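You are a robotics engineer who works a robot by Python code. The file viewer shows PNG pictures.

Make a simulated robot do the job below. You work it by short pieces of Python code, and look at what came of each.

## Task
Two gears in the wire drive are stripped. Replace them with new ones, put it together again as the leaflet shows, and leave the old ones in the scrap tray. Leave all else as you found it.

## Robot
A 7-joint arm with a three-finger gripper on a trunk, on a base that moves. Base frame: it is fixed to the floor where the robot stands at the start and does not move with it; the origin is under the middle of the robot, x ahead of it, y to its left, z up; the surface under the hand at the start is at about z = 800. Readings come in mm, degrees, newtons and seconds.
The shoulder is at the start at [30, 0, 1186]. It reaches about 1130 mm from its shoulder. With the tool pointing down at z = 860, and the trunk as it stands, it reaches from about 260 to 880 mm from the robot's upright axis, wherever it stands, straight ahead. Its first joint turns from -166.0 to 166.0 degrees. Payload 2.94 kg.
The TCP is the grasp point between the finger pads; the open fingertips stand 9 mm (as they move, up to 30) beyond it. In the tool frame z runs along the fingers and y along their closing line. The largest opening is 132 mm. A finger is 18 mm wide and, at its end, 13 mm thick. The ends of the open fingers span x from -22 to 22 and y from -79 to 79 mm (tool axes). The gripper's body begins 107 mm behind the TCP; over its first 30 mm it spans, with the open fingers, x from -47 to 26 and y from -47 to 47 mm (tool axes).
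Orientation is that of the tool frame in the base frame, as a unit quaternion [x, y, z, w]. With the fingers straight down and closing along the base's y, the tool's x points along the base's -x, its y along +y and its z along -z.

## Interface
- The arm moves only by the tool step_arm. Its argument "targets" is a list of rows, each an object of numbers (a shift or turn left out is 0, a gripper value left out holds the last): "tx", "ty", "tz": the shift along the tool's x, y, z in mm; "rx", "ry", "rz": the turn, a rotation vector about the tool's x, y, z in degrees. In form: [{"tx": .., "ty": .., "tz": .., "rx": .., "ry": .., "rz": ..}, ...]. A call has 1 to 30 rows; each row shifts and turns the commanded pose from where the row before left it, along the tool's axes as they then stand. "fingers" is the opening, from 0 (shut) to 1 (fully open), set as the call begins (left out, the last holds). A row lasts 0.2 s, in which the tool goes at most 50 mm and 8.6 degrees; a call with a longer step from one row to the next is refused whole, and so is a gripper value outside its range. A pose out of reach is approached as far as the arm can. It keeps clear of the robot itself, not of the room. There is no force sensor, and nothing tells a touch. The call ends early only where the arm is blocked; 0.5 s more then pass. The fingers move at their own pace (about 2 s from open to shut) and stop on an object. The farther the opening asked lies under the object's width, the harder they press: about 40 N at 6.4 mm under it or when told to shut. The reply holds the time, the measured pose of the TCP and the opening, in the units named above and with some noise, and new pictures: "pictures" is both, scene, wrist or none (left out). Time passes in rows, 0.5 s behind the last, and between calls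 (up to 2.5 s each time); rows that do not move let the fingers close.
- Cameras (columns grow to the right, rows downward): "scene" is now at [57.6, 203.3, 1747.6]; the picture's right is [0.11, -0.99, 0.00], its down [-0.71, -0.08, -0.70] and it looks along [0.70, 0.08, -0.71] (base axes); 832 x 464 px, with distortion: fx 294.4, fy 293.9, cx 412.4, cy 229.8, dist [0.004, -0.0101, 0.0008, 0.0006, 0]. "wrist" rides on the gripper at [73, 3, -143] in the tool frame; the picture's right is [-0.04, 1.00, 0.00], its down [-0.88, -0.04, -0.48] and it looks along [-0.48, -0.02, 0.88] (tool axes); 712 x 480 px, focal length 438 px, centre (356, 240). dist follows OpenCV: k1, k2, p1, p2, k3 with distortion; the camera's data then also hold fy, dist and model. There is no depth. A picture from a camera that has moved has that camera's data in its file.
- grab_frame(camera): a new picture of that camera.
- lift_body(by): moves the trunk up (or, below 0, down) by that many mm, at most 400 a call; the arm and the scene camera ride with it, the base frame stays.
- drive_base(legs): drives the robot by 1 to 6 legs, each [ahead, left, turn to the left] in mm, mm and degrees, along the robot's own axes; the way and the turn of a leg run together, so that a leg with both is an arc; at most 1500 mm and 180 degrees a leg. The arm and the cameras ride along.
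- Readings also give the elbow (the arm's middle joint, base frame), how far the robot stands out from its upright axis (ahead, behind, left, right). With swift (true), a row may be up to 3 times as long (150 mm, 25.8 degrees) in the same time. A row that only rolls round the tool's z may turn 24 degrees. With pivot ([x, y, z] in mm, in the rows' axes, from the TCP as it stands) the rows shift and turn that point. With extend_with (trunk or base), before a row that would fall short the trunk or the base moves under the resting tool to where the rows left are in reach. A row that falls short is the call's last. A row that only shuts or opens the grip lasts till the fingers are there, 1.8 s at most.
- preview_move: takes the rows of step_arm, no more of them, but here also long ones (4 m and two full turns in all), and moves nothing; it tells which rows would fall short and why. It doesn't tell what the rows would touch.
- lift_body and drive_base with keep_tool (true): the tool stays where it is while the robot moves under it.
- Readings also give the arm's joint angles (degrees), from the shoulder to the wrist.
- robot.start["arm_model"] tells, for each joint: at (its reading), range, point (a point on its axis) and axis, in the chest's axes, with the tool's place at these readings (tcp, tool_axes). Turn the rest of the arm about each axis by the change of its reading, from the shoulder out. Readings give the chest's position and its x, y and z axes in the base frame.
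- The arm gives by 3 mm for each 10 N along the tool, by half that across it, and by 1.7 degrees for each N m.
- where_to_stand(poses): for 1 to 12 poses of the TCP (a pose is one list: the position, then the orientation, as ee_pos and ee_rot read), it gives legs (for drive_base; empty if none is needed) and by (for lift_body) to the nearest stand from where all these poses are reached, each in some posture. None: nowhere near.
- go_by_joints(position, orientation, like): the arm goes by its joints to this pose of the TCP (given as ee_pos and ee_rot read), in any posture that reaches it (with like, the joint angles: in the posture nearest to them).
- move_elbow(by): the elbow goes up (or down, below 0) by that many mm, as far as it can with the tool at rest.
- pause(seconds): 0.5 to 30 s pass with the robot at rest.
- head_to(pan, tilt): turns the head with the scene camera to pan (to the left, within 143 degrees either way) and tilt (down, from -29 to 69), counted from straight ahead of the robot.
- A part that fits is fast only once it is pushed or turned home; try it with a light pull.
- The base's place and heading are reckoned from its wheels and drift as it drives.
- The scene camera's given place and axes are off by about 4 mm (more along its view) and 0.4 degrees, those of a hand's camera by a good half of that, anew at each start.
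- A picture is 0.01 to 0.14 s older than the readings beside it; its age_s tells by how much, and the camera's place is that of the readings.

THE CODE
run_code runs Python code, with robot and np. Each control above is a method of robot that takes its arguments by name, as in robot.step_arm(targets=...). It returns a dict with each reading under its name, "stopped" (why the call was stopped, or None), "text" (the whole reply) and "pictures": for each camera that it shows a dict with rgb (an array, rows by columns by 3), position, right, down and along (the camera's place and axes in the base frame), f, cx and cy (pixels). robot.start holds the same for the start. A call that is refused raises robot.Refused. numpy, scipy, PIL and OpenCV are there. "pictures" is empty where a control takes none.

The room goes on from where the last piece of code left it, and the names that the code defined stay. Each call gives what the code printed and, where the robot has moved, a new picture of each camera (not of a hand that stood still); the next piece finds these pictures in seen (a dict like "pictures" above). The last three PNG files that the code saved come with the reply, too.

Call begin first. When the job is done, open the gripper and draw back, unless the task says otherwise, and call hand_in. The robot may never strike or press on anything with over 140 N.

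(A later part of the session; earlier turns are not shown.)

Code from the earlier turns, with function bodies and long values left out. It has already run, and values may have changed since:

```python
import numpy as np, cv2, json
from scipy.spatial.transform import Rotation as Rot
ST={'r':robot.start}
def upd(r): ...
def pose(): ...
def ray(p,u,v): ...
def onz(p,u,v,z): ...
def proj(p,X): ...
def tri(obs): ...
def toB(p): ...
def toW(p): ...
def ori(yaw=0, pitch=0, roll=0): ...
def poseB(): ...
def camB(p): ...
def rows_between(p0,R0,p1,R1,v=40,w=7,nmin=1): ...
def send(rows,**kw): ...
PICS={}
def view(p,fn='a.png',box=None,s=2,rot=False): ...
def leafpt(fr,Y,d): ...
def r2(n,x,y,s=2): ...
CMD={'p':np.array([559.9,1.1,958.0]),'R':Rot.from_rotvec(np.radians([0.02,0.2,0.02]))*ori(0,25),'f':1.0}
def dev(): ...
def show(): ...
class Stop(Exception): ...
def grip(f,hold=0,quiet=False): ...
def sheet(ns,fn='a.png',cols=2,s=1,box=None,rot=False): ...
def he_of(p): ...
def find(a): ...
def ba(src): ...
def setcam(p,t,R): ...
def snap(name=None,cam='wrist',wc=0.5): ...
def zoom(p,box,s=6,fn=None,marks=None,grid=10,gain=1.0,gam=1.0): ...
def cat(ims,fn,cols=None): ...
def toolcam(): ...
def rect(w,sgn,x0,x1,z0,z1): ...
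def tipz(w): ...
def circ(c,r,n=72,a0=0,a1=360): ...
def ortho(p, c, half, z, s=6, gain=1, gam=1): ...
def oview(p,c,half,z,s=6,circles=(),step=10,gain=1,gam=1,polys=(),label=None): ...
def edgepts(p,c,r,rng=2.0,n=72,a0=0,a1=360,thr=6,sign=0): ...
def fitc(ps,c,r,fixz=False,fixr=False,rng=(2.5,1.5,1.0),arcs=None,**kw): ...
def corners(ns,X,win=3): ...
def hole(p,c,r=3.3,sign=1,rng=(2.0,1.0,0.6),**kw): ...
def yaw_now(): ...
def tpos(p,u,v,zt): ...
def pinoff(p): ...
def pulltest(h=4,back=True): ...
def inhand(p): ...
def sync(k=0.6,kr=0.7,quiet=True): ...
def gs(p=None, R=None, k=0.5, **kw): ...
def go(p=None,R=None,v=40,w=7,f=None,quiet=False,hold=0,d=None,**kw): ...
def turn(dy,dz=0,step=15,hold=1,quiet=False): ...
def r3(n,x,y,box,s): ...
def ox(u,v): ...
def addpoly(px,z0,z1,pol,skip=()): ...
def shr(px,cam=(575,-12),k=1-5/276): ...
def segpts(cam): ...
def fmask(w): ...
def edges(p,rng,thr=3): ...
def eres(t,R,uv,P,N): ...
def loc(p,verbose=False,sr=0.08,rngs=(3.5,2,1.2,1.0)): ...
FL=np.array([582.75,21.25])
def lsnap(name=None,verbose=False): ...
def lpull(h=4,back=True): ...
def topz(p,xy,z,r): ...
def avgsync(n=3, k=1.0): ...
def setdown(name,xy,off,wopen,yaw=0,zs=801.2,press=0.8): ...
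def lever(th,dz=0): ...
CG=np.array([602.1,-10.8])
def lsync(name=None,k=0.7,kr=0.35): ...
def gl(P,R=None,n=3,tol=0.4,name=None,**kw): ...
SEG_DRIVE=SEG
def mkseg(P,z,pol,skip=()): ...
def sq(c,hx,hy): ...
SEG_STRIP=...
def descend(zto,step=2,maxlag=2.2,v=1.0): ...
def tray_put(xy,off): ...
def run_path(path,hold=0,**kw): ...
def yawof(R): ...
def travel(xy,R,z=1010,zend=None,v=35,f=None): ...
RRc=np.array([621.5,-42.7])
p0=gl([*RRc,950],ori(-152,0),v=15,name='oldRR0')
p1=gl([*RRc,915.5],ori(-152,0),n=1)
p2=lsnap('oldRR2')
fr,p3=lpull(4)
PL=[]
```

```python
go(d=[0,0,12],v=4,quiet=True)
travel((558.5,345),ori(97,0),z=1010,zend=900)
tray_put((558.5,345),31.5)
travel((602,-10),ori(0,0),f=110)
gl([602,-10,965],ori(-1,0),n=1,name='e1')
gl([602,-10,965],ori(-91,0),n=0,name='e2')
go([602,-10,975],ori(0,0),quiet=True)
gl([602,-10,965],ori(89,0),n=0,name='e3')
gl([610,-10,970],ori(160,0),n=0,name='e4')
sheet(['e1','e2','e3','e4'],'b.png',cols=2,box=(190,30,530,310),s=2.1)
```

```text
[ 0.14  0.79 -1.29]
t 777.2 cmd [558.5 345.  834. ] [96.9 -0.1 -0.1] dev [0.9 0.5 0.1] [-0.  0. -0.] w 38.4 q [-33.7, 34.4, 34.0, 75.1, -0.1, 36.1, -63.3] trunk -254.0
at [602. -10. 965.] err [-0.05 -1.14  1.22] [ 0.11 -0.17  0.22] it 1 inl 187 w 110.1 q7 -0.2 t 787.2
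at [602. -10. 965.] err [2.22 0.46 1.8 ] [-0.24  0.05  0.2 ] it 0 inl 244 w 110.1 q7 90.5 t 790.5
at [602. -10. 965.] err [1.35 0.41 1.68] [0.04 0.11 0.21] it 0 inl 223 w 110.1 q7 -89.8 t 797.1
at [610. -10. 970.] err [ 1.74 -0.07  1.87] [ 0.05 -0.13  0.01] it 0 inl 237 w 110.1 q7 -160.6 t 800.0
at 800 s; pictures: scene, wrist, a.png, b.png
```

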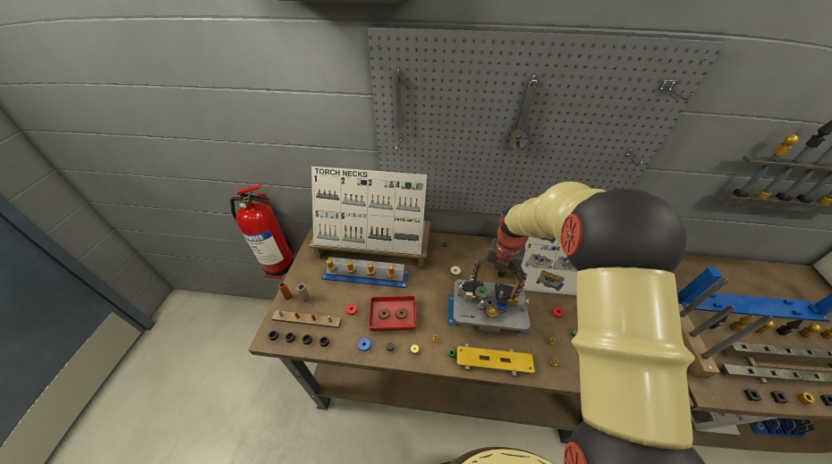

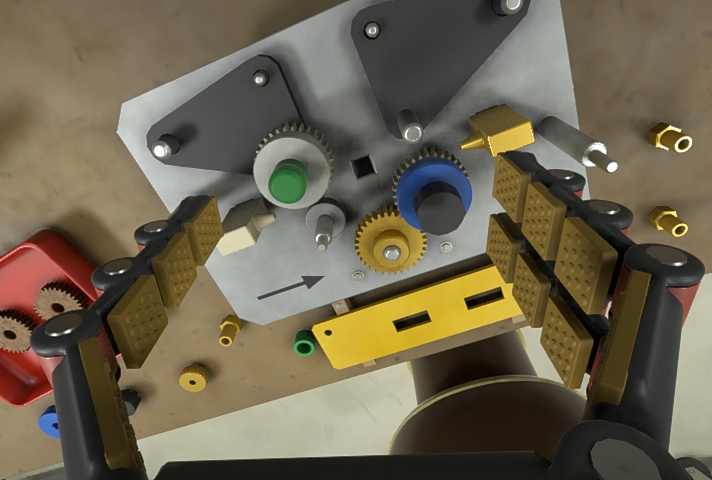

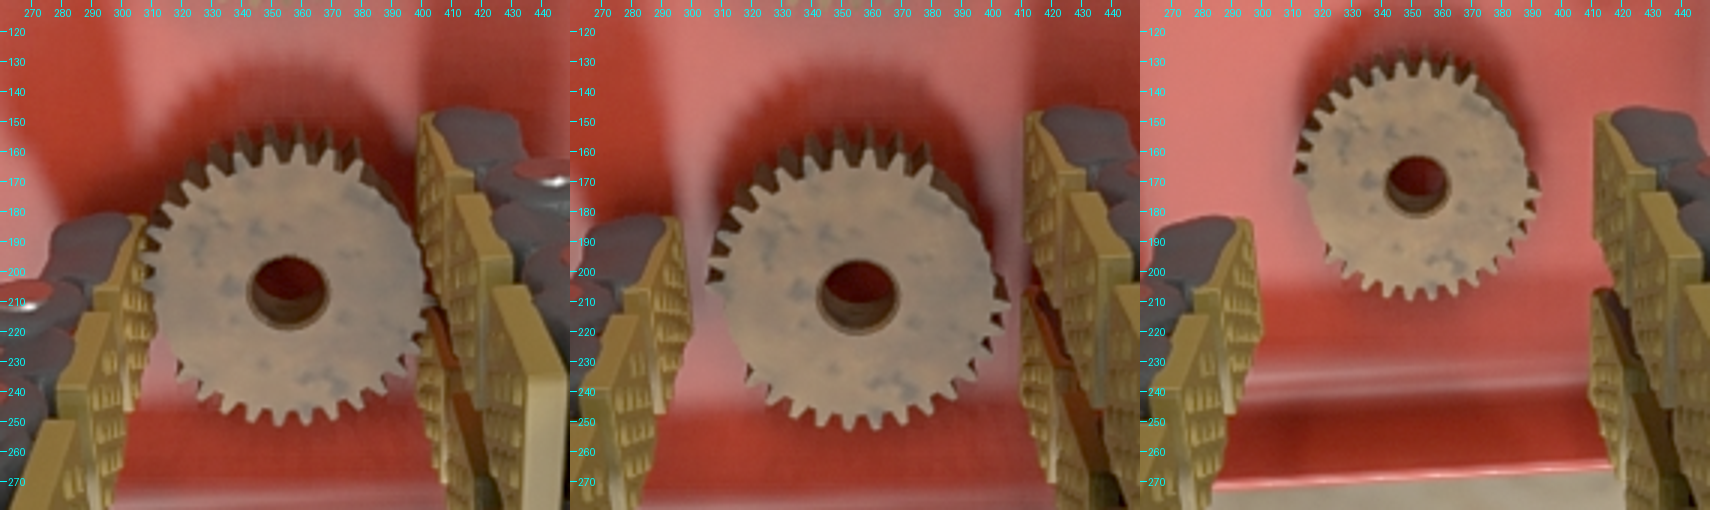

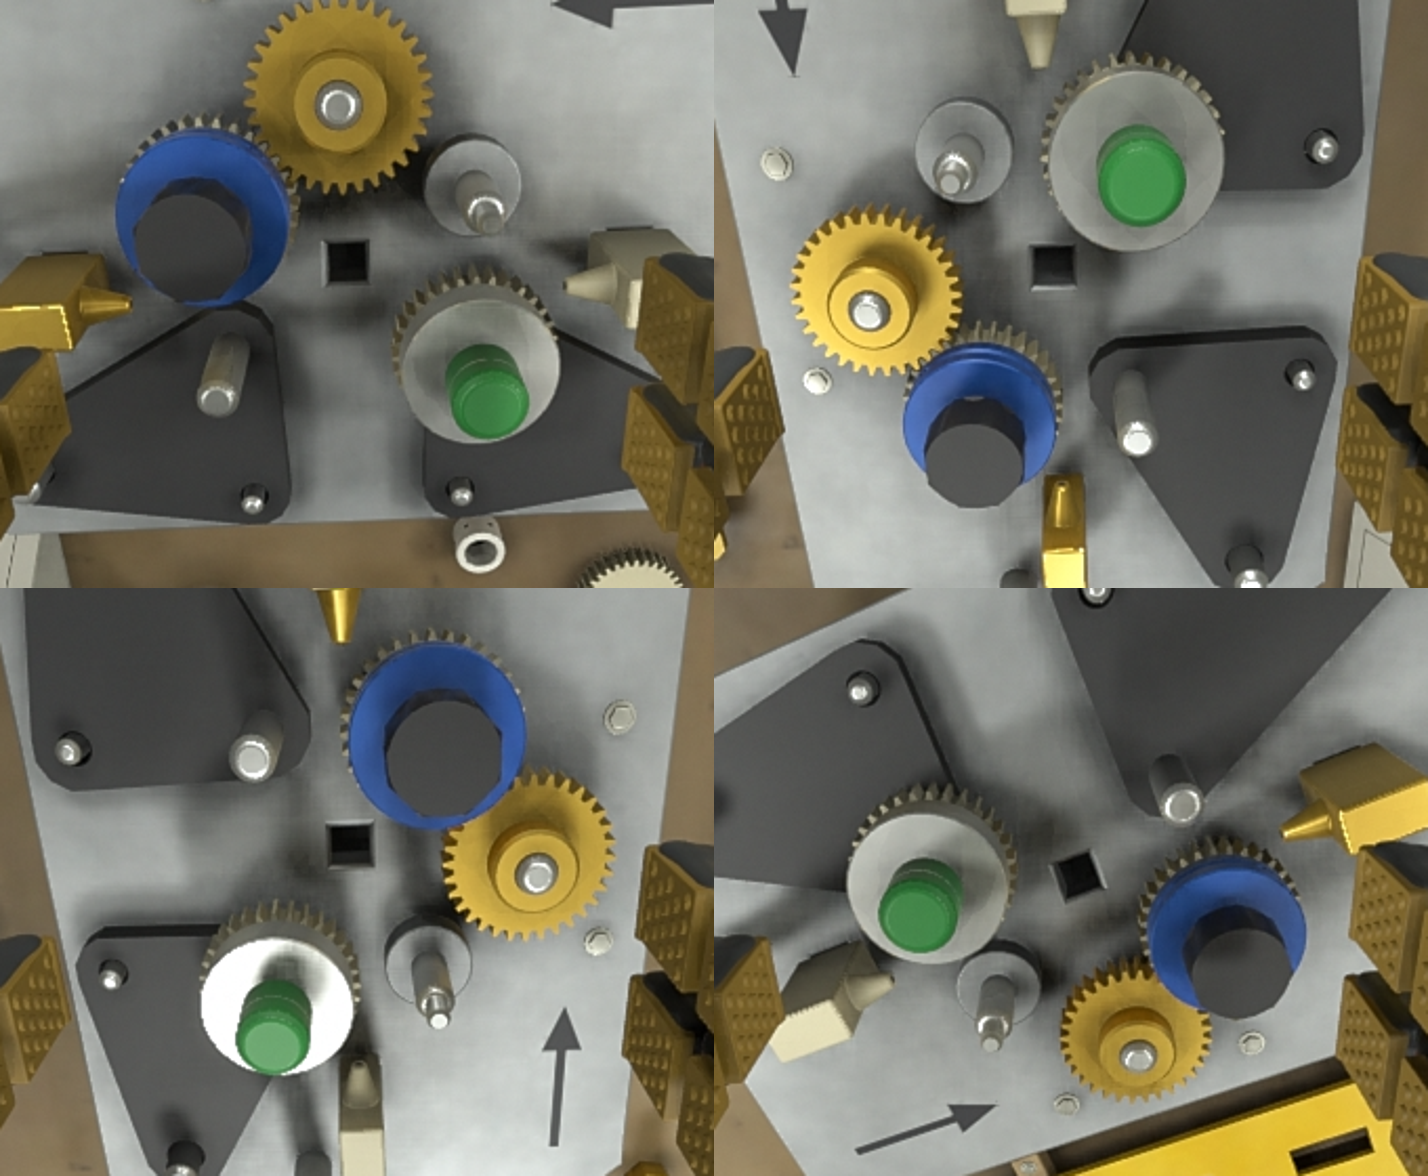

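```python
ev=['e1','e2','e3','e4']
def sh(i,x,y): return (PICS[ev[i]],190+(x-714*(i%2))/2.1-.5,30+(y-588*(i//2))/2.1-.5)
print('RR tip',tri([sh(0,217,397),sh(1,1138,438),sh(2,253,759),sh(3,1181,805)]))
print('FL stud',tri([sh(0,487,220),sh(1,949,181),sh(2,439,1020),sh(3,990,1043)]))
cat([oview(PICS[n],(602,-11),12,877,14,step=5,gam=0.6,polys=[np.array(sq(CG,5.5,5.5)*2)]) for n in ev],'b.png',4)
SEG=SEG_STRIP
tg2=np.array([615.75,-488.3])
travel(tg2,ori(-91,0),z=1010,f=22)
go([*tg2,940],hold=3,quiet=True); print(avgsync(2))
p=gl([*tg2,905],ori(-91,0),v=8)
p=gl([*tg2,877.5],ori(-91,0),v=4,n=4)
grip(6,hold=3); a=lsnap(); print(a['T'][0])
go(d=[0,0,14],v=2,hold=1,quiet=True); go(d=[0,0,40],v=10,hold=2); b=snap('cgHeld2')
cat([zoom(x,(310,130,400,240),6,gam=0.6,grid=5) for x in (PICS['cgHeld'],b)],'a.png')
SEG=SEG_DRIVE
```

```text
RR tip (array([620.91, -42.75, 914.89]), [0.31, 0.1, 0.14, 0.16])
FL stud (array([582.5 ,  21.28, 915.15]), [0.96, 0.26, 0.53, 0.26])
[ 3.22  1.69 -1.09]
at [ 615.75 -488.3   905.  ] err [-0.4  -0.17  0.72] [-0.14  0.02  0.26] it 3 inl 120 w 22.5 q7 51.1 t 816.6
at [ 615.75 -488.3   877.5 ] err [-0.05  0.26  0.07] [-0.02  0.14  0.19] it 4 inl 117 w 22.5 q7 51.2 t 821.6
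t 823.4 cmd [ 615.7 -488.3  877.5] [-91.  -0.  -0.] dev [-0.1 -0.6 -2.4] [0.1 0.2 0.2] w 12.1 q [39.4, 50.3, 21.6, 54.2, 0.0, 53.8, 51.1] trunk -254.0
[ 615.75 -488.55  877.61]
t 826.5 cmd [ 615.8 -488.3  931.5] [-91.  -0.  -0.] dev [ 1.5 -0.2 -0.3] [0.1 0.2 0.2] w 12.1 q [39.3, 46.9, 20.1, 55.1, 0.0, 57.9, 51.2] trunk -254.0
at 826 s; pictures: scene, wrist, b.png, a.png
```

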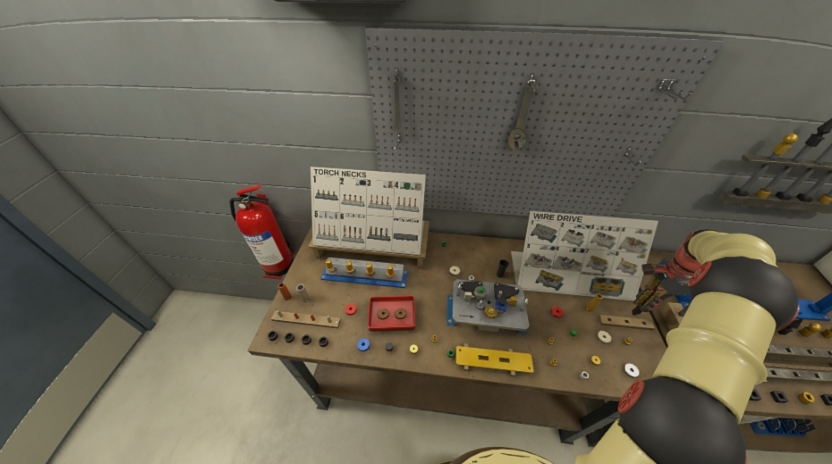

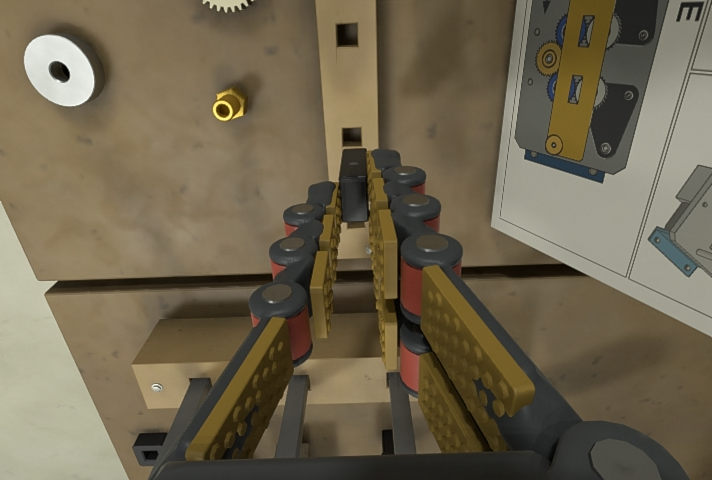

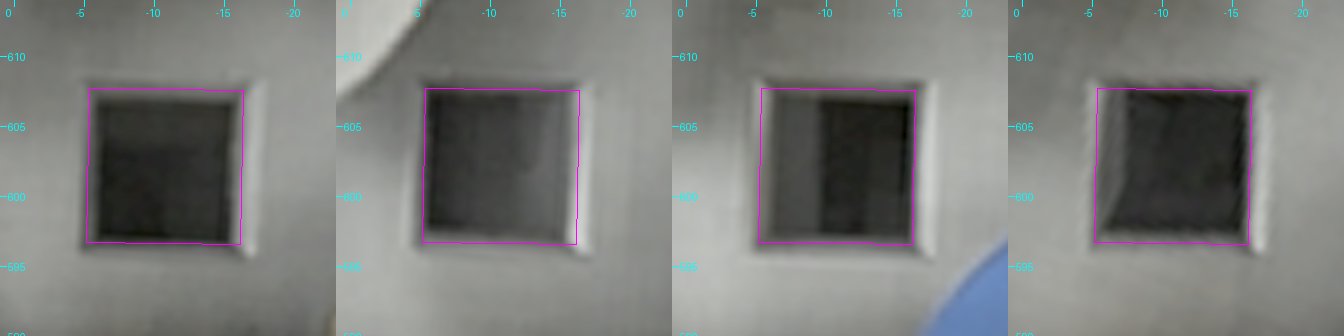

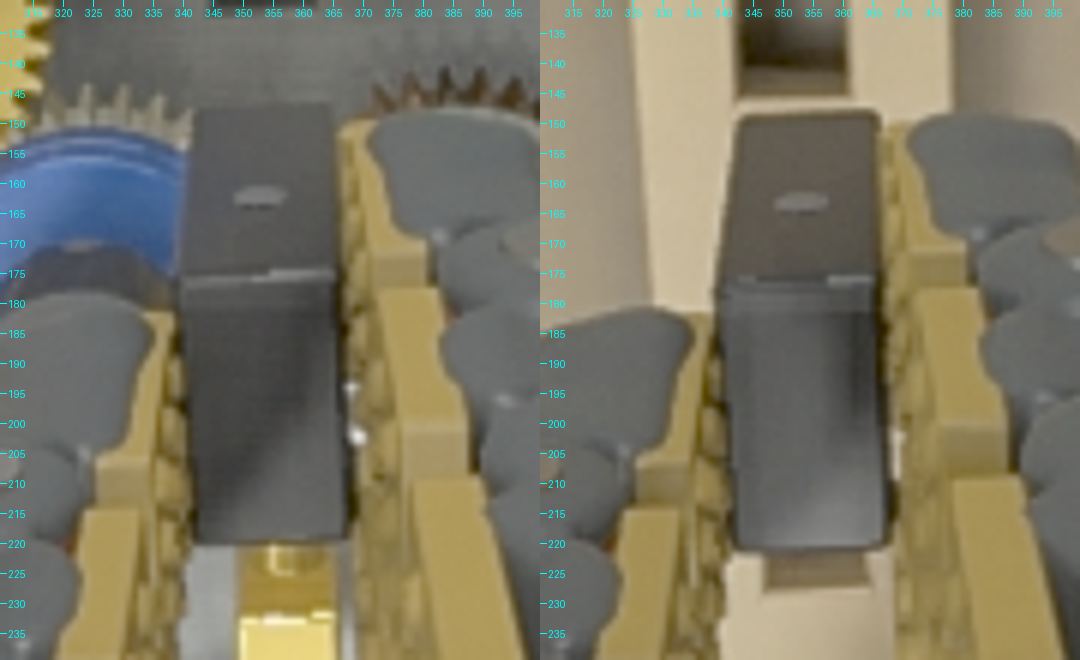

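```python
tg=np.array([602.0,-12.9])
travel(tg,ori(-91,0),z=1030)
p=gl([*tg,1000],ori(-91,0),v=15)
p=gl([*tg,962],ori(-91,0),v=6)
p=gl([*tg,950.5],ori(-91,0),v=3,tol=0.35,n=5)
p=descend(934.5,step=2.5)
zoom(p,(260,100,460,280),4,'a.png',gam=0.6)
```

```text
at [ 602.   -12.9 1000. ] err [ 0.56  0.58 -0.02] [-0.13  0.11  0.2 ] it 3 inl 166 w 12.1 q7 90.0 t 835.1
at [602.  -12.9 962. ] err [-0.86  0.   -0.09] [0.13 0.21 0.2 ] it 3 inl 154 w 12.1 q7 89.7 t 839.5
at [602.  -12.9 950.5] err [ 0.07 -0.25  0.44] [0.1  0.08 0.04] it 5 inl 148 w 12.1 q7 89.9 t 844.5
 z cmd 948.0 true 948.59 lag [ 0.93 -1.2   0.55] rd 0.3
 z cmd 945.5 true 946.16 lag [ 0.13 -0.59  0.62] rd -0.1
 z cmd 943.0 true 943.53 lag [-0.43 -0.84  0.49] rd -0.2
 z cmd 940.5 true 941.37 lag [-0.05 -0.41  0.83] rd 0.5
 z cmd 938.0 true 938.90 lag [-0.3  -0.44  0.86] rd 0.0
 z cmd 935.5 true 936.80 lag [-0.29 -0.5   1.26] rd 0.5
 z cmd 934.5 true 936.77 lag [-0.25 -0.45  2.24] rd 1.5
at 851 s; pictures: scene, wrist, a.png
```

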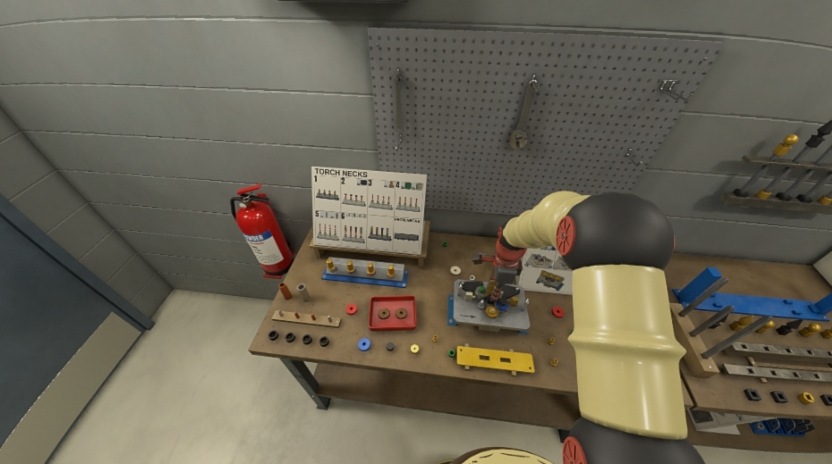

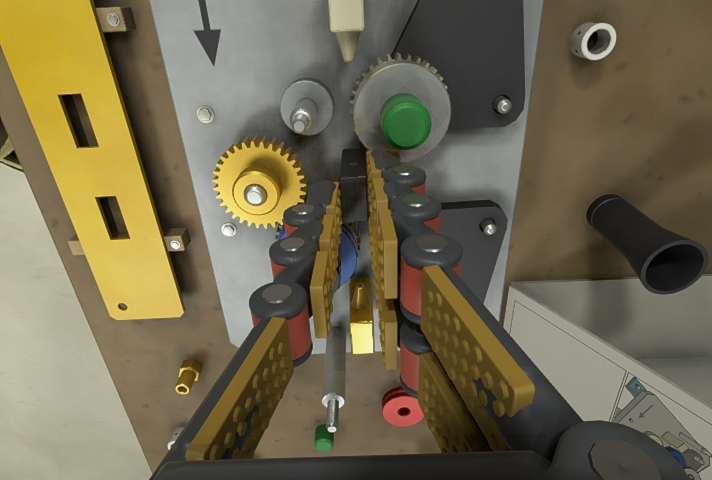

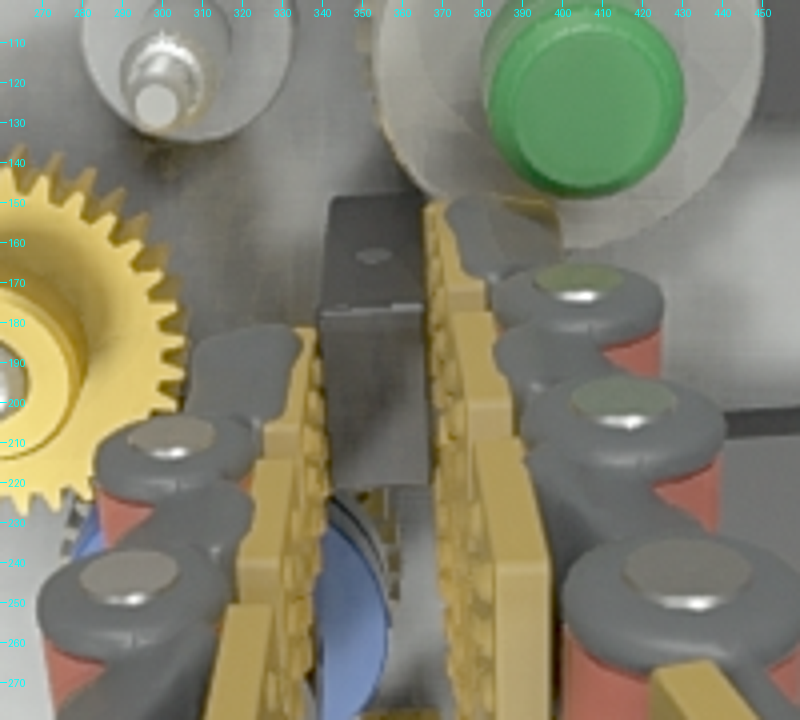

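```python
p=descend(932,step=2.5,maxlag=9)
go([*tg,936.2],v=2,hold=1,quiet=True)
grip(18,hold=1,quiet=True)
go(d=[0,0,22],v=3,hold=1,quiet=True)
p=gl([*tg,985],ori(-91,0),n=0,name='cgBack')
oview(p,(602,-11),(20,25),917,9,gam=0.6,step=5).save('b.png')
G2=np.array([553.3,-393.6])
travel(G2-[6.5,0],ori(0,0),f=50,zend=880); print(avgsync(3))
go([*(G2-[6.5,0]),870],ori(0,0),hold=4,quiet=True); p=snap('g2a',wc=0.7)
print(fitc([p],[*G2,813],5.9,fixz=True,rng=(2,1,0.7),sign=1))
print(fitc(['g2a','st1','st2','st3','pk_gcap'],[*G2,813],5.9,rng=(2,1,0.7),sign=1))
oview(p,G2,30,813,9).save('a.png')
```

```text
z cmd 932.0 true 936.69 lag [-0.16 -0.67  4.65] rd 3.8
at [602.  -12.9 985. ] err [ 0.53 -1.41 -0.47] [-0.2  -0.36  0.09] it 0 inl 154 w 17.9 q7 90.0 t 856.9
[-0.25 -0.65 -0.07]
(array([ 552.51, -393.63,  813.  ]), 5.1, 72, 0.05)
(array([ 553.22, -393.57,  811.17]), 5.18, 188, 0.17)
at 867 s; pictures: scene, wrist, b.png, a.png
```

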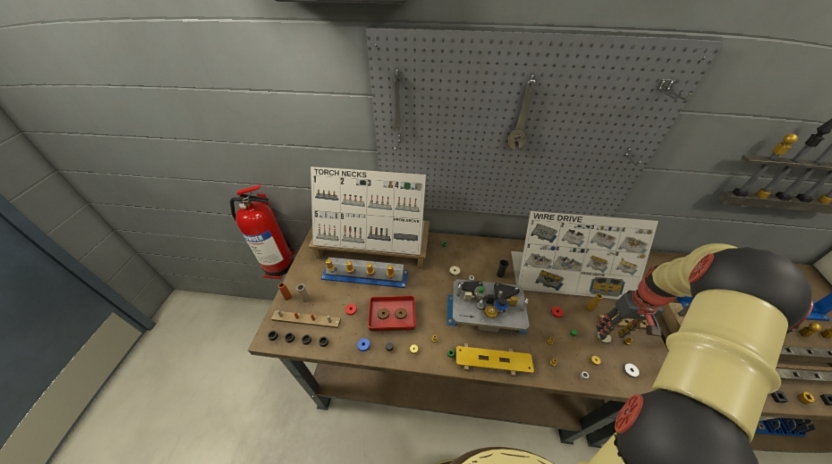

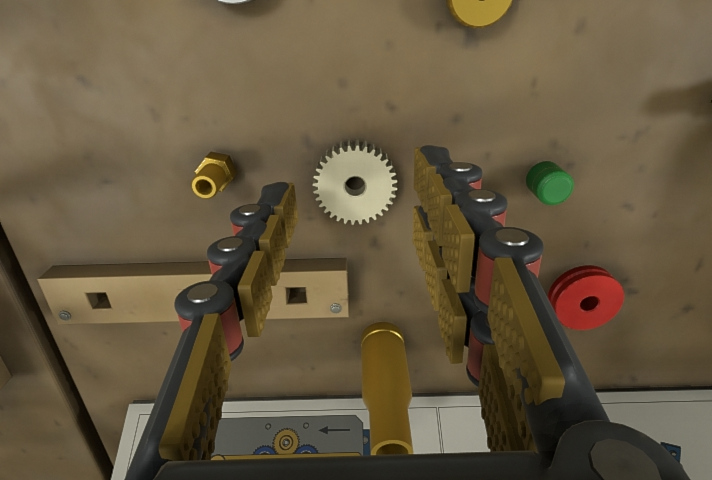

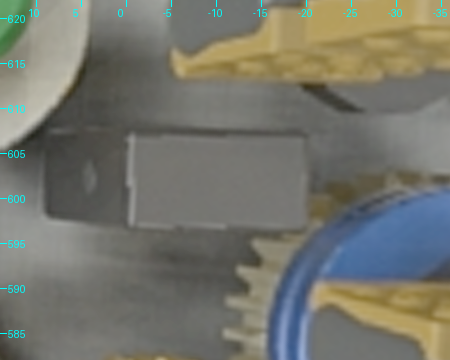

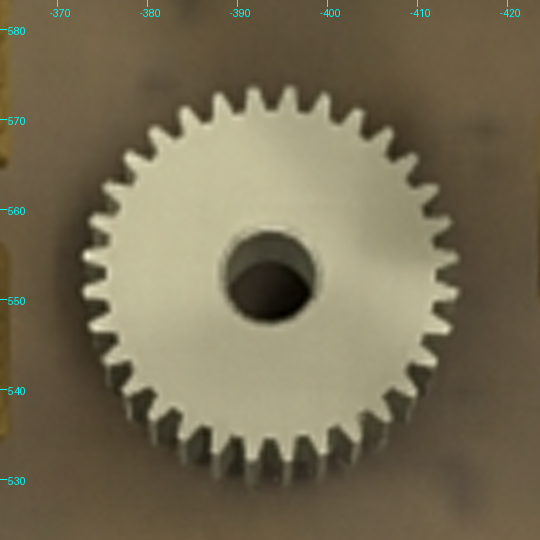

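```python
def pick_disc(c,ztop,zt,rfit,off=6.5,yaw=0,ask=34.5,sign=1,arcs=None,name=None):
    R=ori(yaw,0); u=np.array([np.cos(np.radians(yaw)),np.sin(np.radians(yaw))]); c=np.array(c,float)
    for z in (zt+22,zt+8,zt):
        go([*(c-off*u),z],R,v=6,hold=3,quiet=True); p=snap(wc=1); dz=p['meas'][2]-CMD['p'][2]
        f=fitc([p],[*c,ztop],rfit,fixz=True,rng=(2,1,0.7),sign=sign,arcs=arcs); print(' z',z,'dz %.1f'%dz,f); 
        c=c+(0.7 if z>zt else 0.8)*(f[0][:2]-c)
    go([*(c-off*u),zt],R,hold=2,quiet=True); a=snap(wc=1)
    grip(ask,hold=3); b=snap(wc=1); zrel=ztop-0.5*(b['meas'][2]+zt)
    go(d=[0,0,25],v=5,hold=2,quiet=True); d=snap(name,wc=1); q=inhand(d)
    f=fitc([q],[off,0,zrel],rfit,fixz=True,rng=(2,1,0.7),sign=sign,arcs=arcs); print('in hand',f,'w',ST['r']['width'])
    cat([zoom(x,(280,140,440,290),3,gam=0.8,marks=m) for x,m in ((a,None),(b,None),(d,[proj(q,circ(f[0],f[1]))]))],'a.png')
    return f[0]
IH=pick_disc([552.7,-393.6],812.7,835,5.15,name='g2held')
```

```text
z 857 dz 0.6 (array([ 552.02, -394.68,  812.7 ]), 5.1, 69, 0.05)
 z 843 dz -0.7 (array([ 552.95, -396.06,  812.7 ]), 5.13, 71, 0.07)
 z 835 dz -1.2 (array([ 552.32, -395.81,  812.7 ]), 5.14, 68, 0.06)
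t 872.7 cmd [ 545.9 -395.8  835. ] [ 0. -0. -0.] dev [0.5 2.3 0.1] [-0.1 -0.  -0.1] w 39.1 q [36.7, 36.2, 33.0, 73.0, 0.0, 37.4, -37.0] trunk -254.0
in hand (array([  6.11,  -0.28, -22.3 ]), 5.24, 71, 0.09) w 39.1
at 874 s; pictures: scene, wrist, a.png
```

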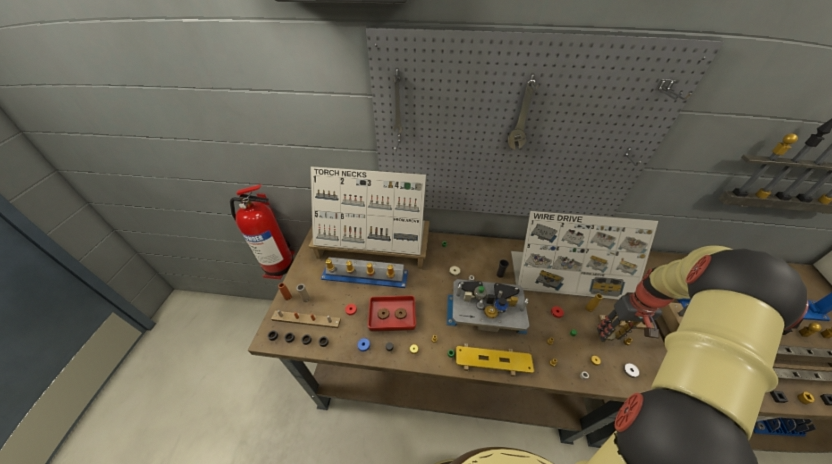

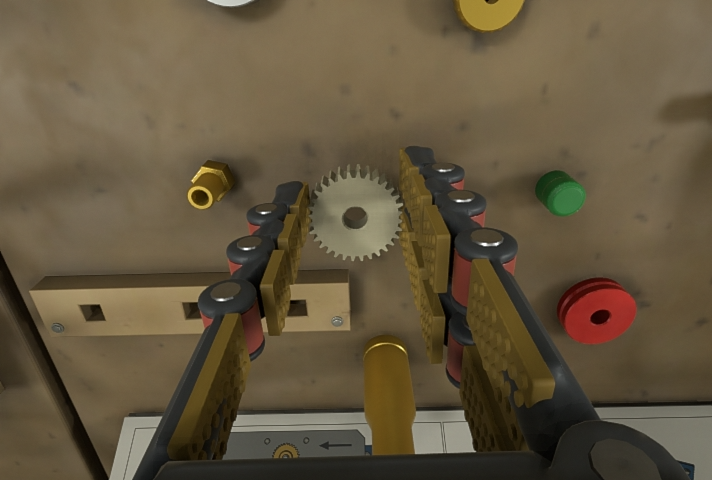

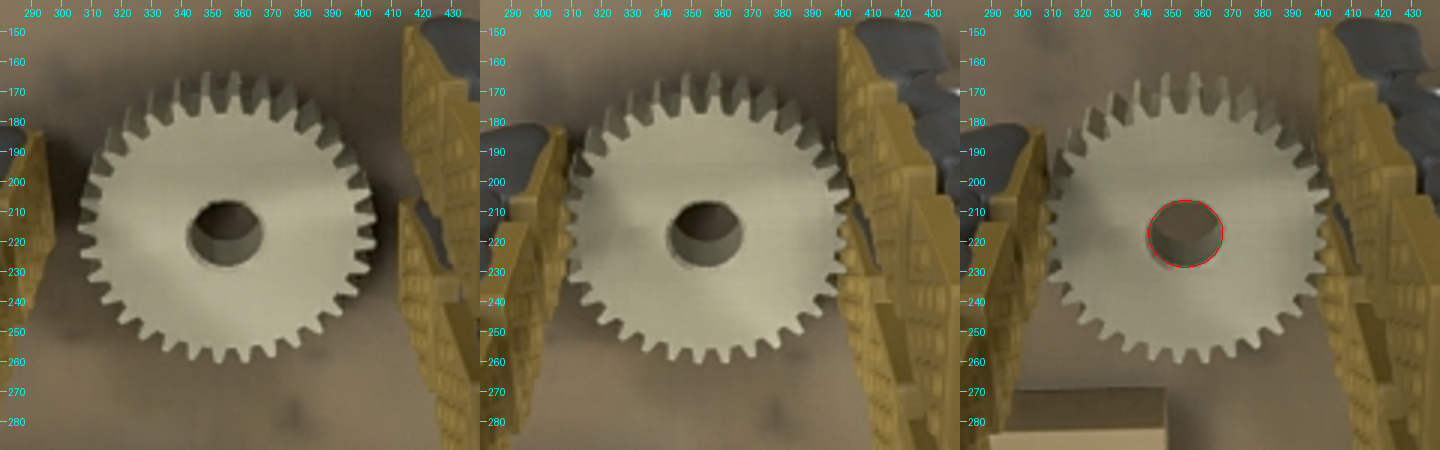

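```python
def tgt(xy,ih,yaw): return np.array(xy)-Rot.from_euler('z',yaw,degrees=True).as_matrix()[:2,:2]@np.array(ih[:2])
q=inhand(PICS['g2held'])
i1=oview(q,IH[:2],26,IH[2],10,circles=[(*IH[:2],20.9),(*IH[:2],5.2),(*IH[:2],18.2)],step=5)
RRn=np.array([620.95,-42.75]); tg=tgt(RRn,IH,-169); print(tg)
travel(tg,ori(-169,0),z=1010)
p=gl([*tg,985],ori(-169,0),v=10)
i2=zoom(p,(280,100,440,280),3,gam=0.8,marks=[proj(p,circ([*RRn,915],3.5))])
p=gl([*tg,952.5],ori(-169,0),v=5,tol=0.35,n=4)
q=inhand(p); print(fitc([q],IH,5.15,fixz=True,rng=(1,0.7),sign=1))
i3=zoom(p,(320,180,390,250),8,gam=0.8,marks=[proj(p,circ([*RRn,915],3.5)),(proj(q,circ(IH-[0,0,12],5.15)),(0,255,0))])
cat([i1,i2,i3],'a.png')
```

```text
[627.   -41.86]
at [627.   -41.86 985.  ] err [-0.38  0.19 -0.02] [ 0.01 -0.09  0.09] it 1 inl 250 w 39.1 q7 165.3 t 884.1
at [627.   -41.86 952.5 ] err [-0.52 -0.28  0.7 ] [ 0.01 -0.13  0.08] it 4 inl 245 w 39.1 q7 165.3 t 889.2
(array([  6.16,  -0.2 , -22.3 ]), 5.15, 50, 0.08)
at 889 s; pictures: scene, wrist, a.png
```

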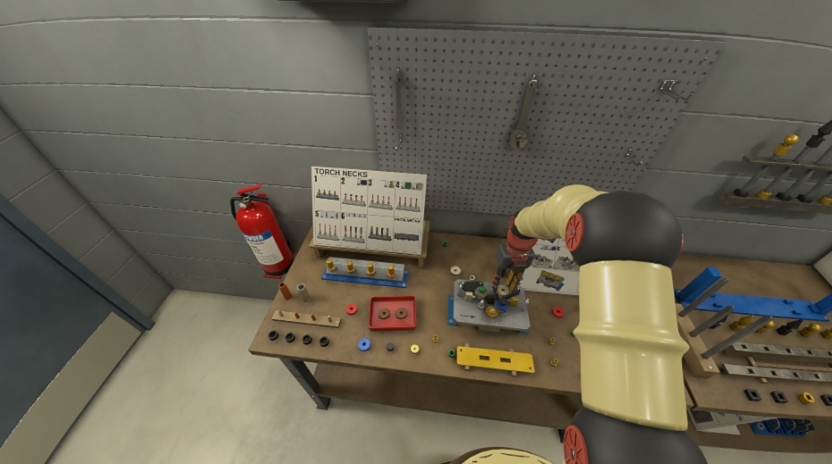

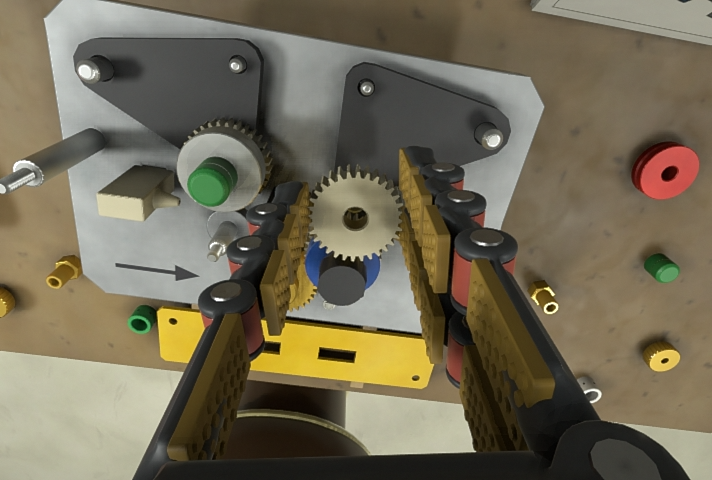

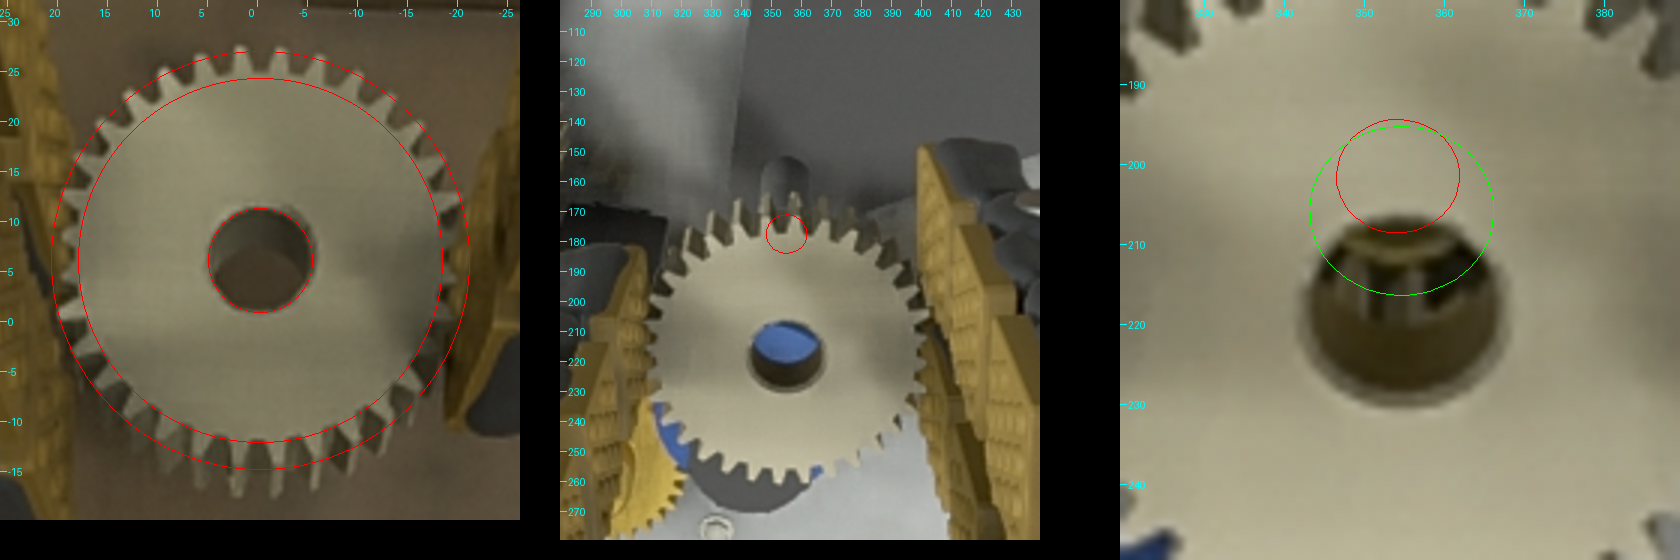

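```python
IH=np.array([6.4,-0.25,-22.3]); tg=tgt(RRn,IH,-169)
go([*tg,950],v=1,hold=1,quiet=True)
p=descend(940,step=2)
i1=zoom(p,(260,110,450,290),3,gam=0.8)
if p['T'][0][2]<942:
    p=descend(912,step=3.5)
cat([i1,zoom(p,(260,110,450,290),3,gam=0.8)],'a.png')
```

```text
z cmd 948.0 true 948.76 lag [0.14 0.95 0.77] rd 0.3
 z cmd 946.0 true 947.53 lag [0.49 0.61 1.53] rd 1.0
 z cmd 944.0 true 942.77 lag [ 1.23  1.   -1.22] rd -1.1
 z cmd 942.0 true 941.94 lag [ 0.81  0.38 -0.05] rd -0.2
 z cmd 940.0 true 939.64 lag [ 0.59  0.51 -0.35] rd -1.6
 z cmd 936.5 true 936.31 lag [ 0.78  0.59 -0.18] rd -0.4
 z cmd 933.0 true 933.80 lag [0.8  0.91 0.81] rd -0.2
 z cmd 929.5 true 931.36 lag [0.8  1.04 1.87] rd 0.9
 z cmd 926.0 true 926.32 lag [0.57 0.55 0.33] rd -1.1
 z cmd 922.5 true 922.05 lag [-0.15  0.09 -0.44] rd -0.8
 z cmd 919.0 true 918.97 lag [ 0.85  0.36 -0.02] rd -1.8
 z cmd 915.5 true 918.55 lag [1.03 0.56 3.06] rd 1.4
at 903 s; pictures: scene, wrist, a.png
```

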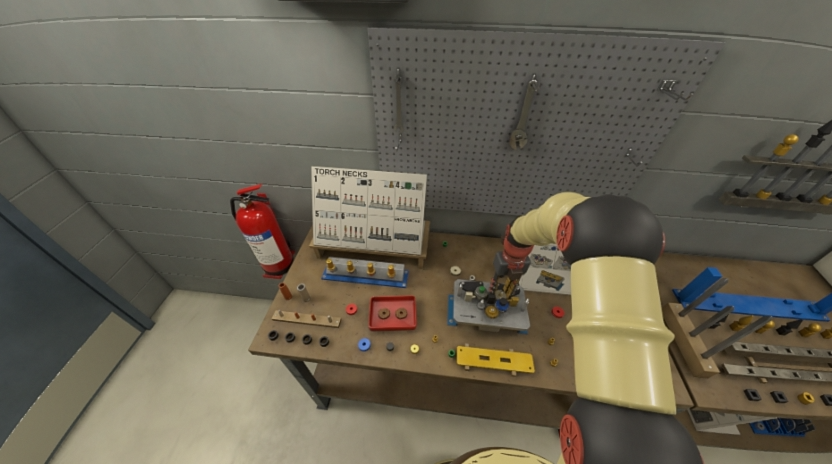

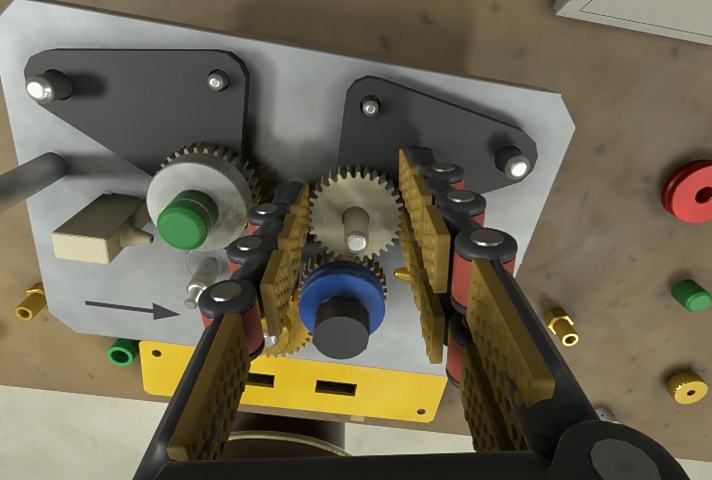

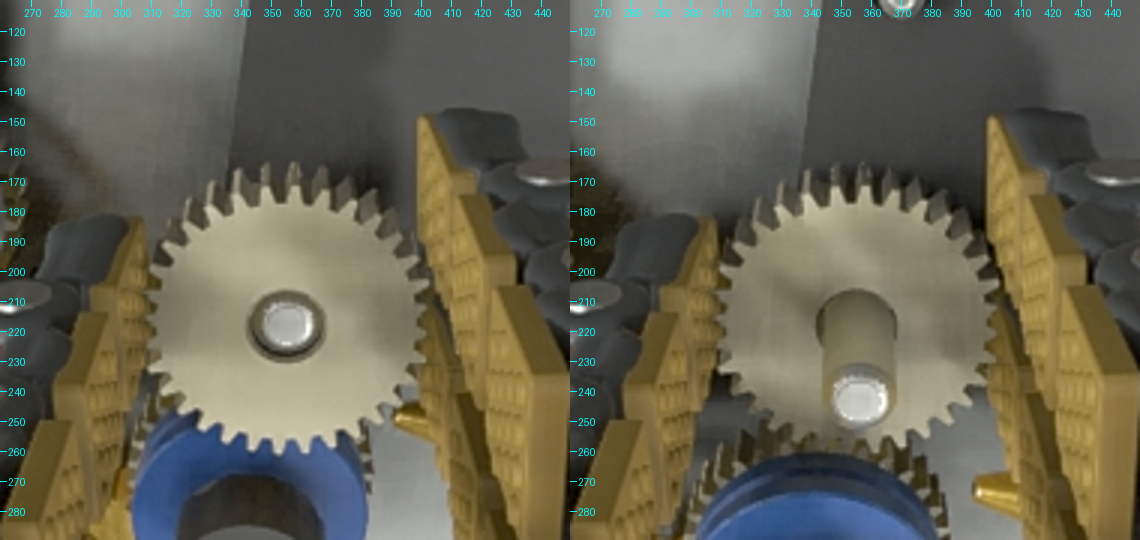

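```python
go([*CMD['p'][:2],917.5],v=1,hold=1,quiet=True)
grip(46,hold=1,quiet=True)
go(d=[0,0,32],v=4,hold=1,quiet=True)
a=gl([*RRc,955],ori(-152,0),n=0,name='newRR0')
b=gl([*RRc,965],ori(-60,0),n=0,name='newRR1')
c=gl([*RRc,965],ori(10,0),n=0,name='newRR2')
cat([oview(x,RRc,28,895,8,circles=[(*RRn,20.9),(*RRn,5.8)],step=5,gam=0.8) for x in (PICS['oldRR0'],a,b,c)],'a.png',2)
```

```text
at [621.5 -42.7 955. ] err [0.73 0.91 0.08] [-0.38  0.01  0.18] it 0 inl 213 w 45.7 q7 148.7 t 907.8
at [621.5 -42.7 965. ] err [ 1.82  0.93 -0.14] [-0.42  0.26 -0.2 ] it 0 inl 179 w 45.7 q7 57.2 t 911.3
at [621.5 -42.7 965. ] err [0.51 0.96 0.42] [-0.06  0.22  0.03] it 0 inl 168 w 45.7 q7 -13.5 t 914.0
at 914 s; pictures: scene, wrist, a.png
```

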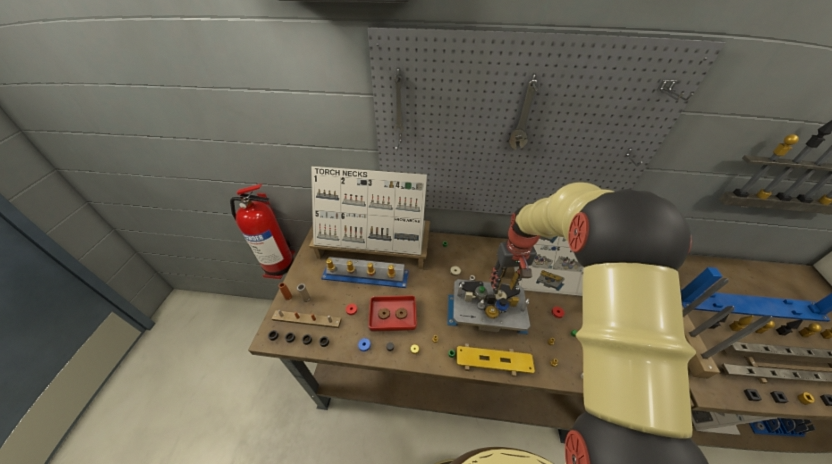

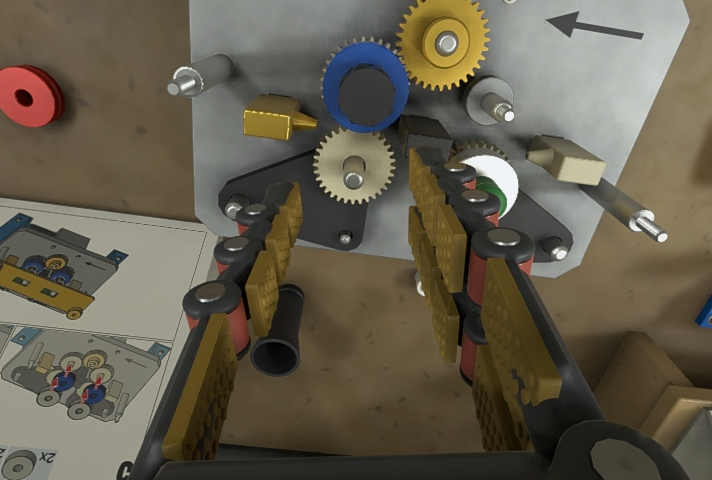

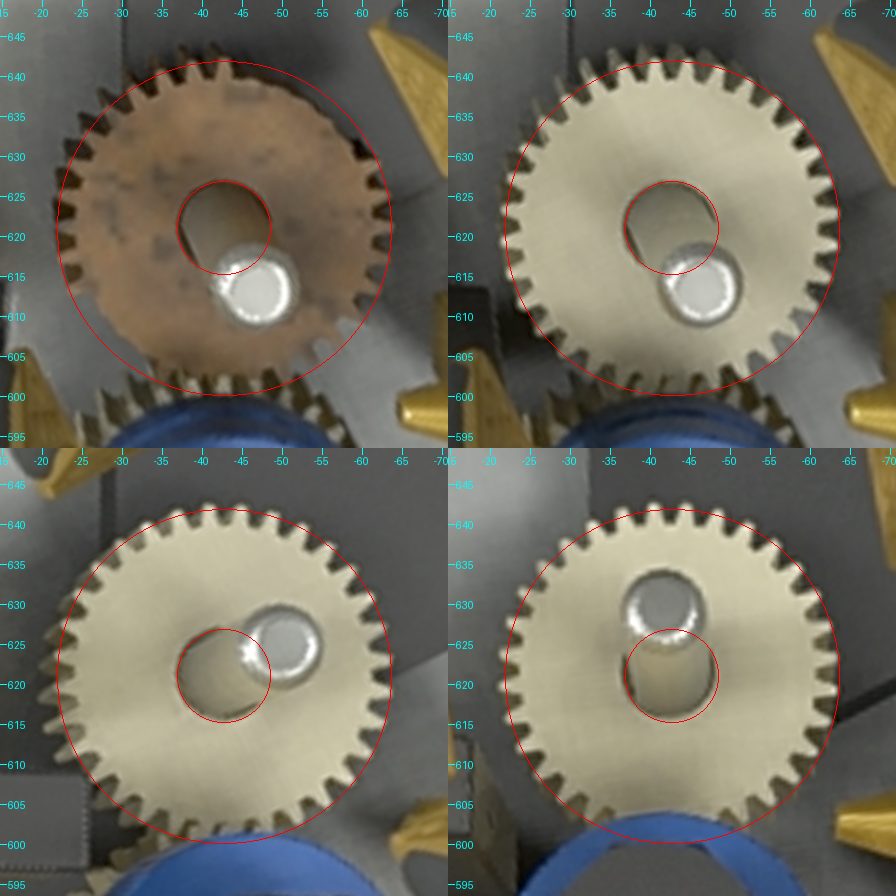

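```python
G1=np.array([774.7,97.5])
travel(G1-[6.5,0],ori(0,0),f=50,zend=900); print(avgsync(3))
go([*(G1-[6.5,0]),875],ori(0,0),hold=4,quiet=True); p=snap('g1a',wc=0.7)
f=fitc([p],[*G1,812],5.2,fixz=True,rng=(3,1,0.7),sign=1); print(f)
oview(p,G1,30,812,9,circles=[(*f[0][:2],20.9)]).save('b.png')
```

```text
[ 1.97  0.56 -1.63]
(array([773.6 ,  98.56, 812.  ]), 5.2, 69, 0.08)
at 922 s; pictures: scene, wrist, b.png
```

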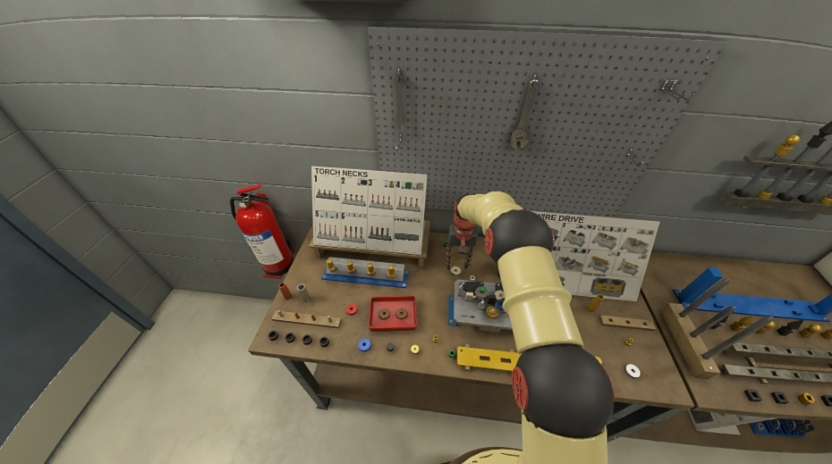

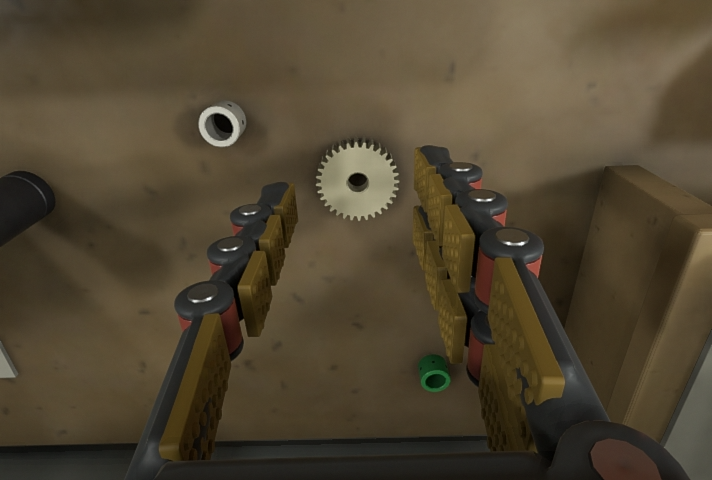

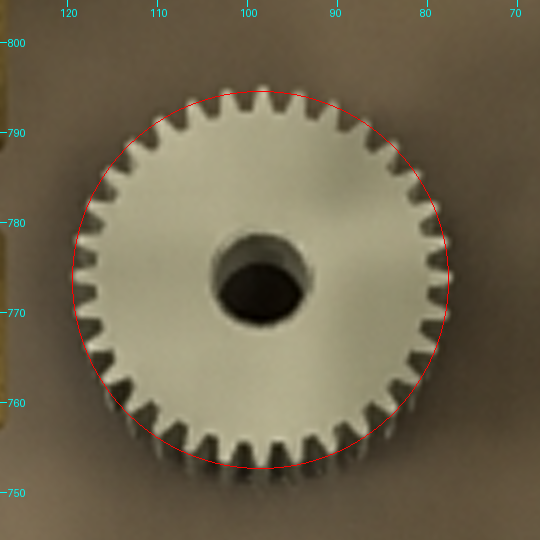

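```python
IH=pick_disc(f[0][:2],812.2,835,5.15,name='g1held')
q=inhand(PICS['g1held'])
i1=oview(q,IH[:2],26,IH[2],10,circles=[(*IH[:2],20.9),(*IH[:2],5.2),(*IH[:2],18.2)],step=5)
tg=tgt(FL,IH+[0.3,0,0],11); print(tg)
travel(tg,ori(11,0),z=1010)
p=gl([*tg,980],ori(11,0),v=10)
p=gl([*tg,951],ori(11,0),v=5,tol=0.4,n=4)
q=inhand(p); print(fitc([q],IH,5.15,fixz=True,rng=(1,0.7),sign=1))
i3=zoom(p,(320,180,390,250),8,gam=0.8,marks=[proj(p,circ([*FL,915],2.5)),(proj(q,circ(IH-[0,0,10],5.15)),(0,255,0))])
cat([i1,i3],'b.png')
```

```text
z 857 dz -1.1 (array([774.72,  97.6 , 812.2 ]), 5.18, 71, 0.08)
 z 843 dz -0.3 (array([772.37,  98.18, 812.2 ]), 5.23, 71, 0.08)
 z 835 dz 0.2 (array([773.72,  97.63, 812.2 ]), 5.12, 70, 0.07)
t 928.1 cmd [767.   97.7 835. ] [-0.  0.  0.] dev [-1.8 -1.   1.3] [-0.2  0.4  0.1] w 39.2 q [-8.1, 50.4, 24.1, 56.4, 0.2, 49.1, 7.6] trunk -254.0
in hand (array([  6.2 ,  -0.01, -23.27]), 5.28, 69, 0.11) w 39.2
[576.36  20.01]
at [576.36  20.01 980.  ] err [-0.1   0.17  0.32] [ 0.01  0.1  -0.17] it 3 inl 233 w 39.2 q7 -8.3 t 936.4
at [576.36  20.01 951.  ] err [ 0.03 -0.3  -0.29] [-0.03  0.2   0.31] it 1 inl 228 w 39.2 q7 -8.7 t 939.2
(array([  6.2 ,  -0.15, -23.27]), 5.25, 71, 0.09)
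at 939 s; pictures: scene, wrist, a.png, b.png
```

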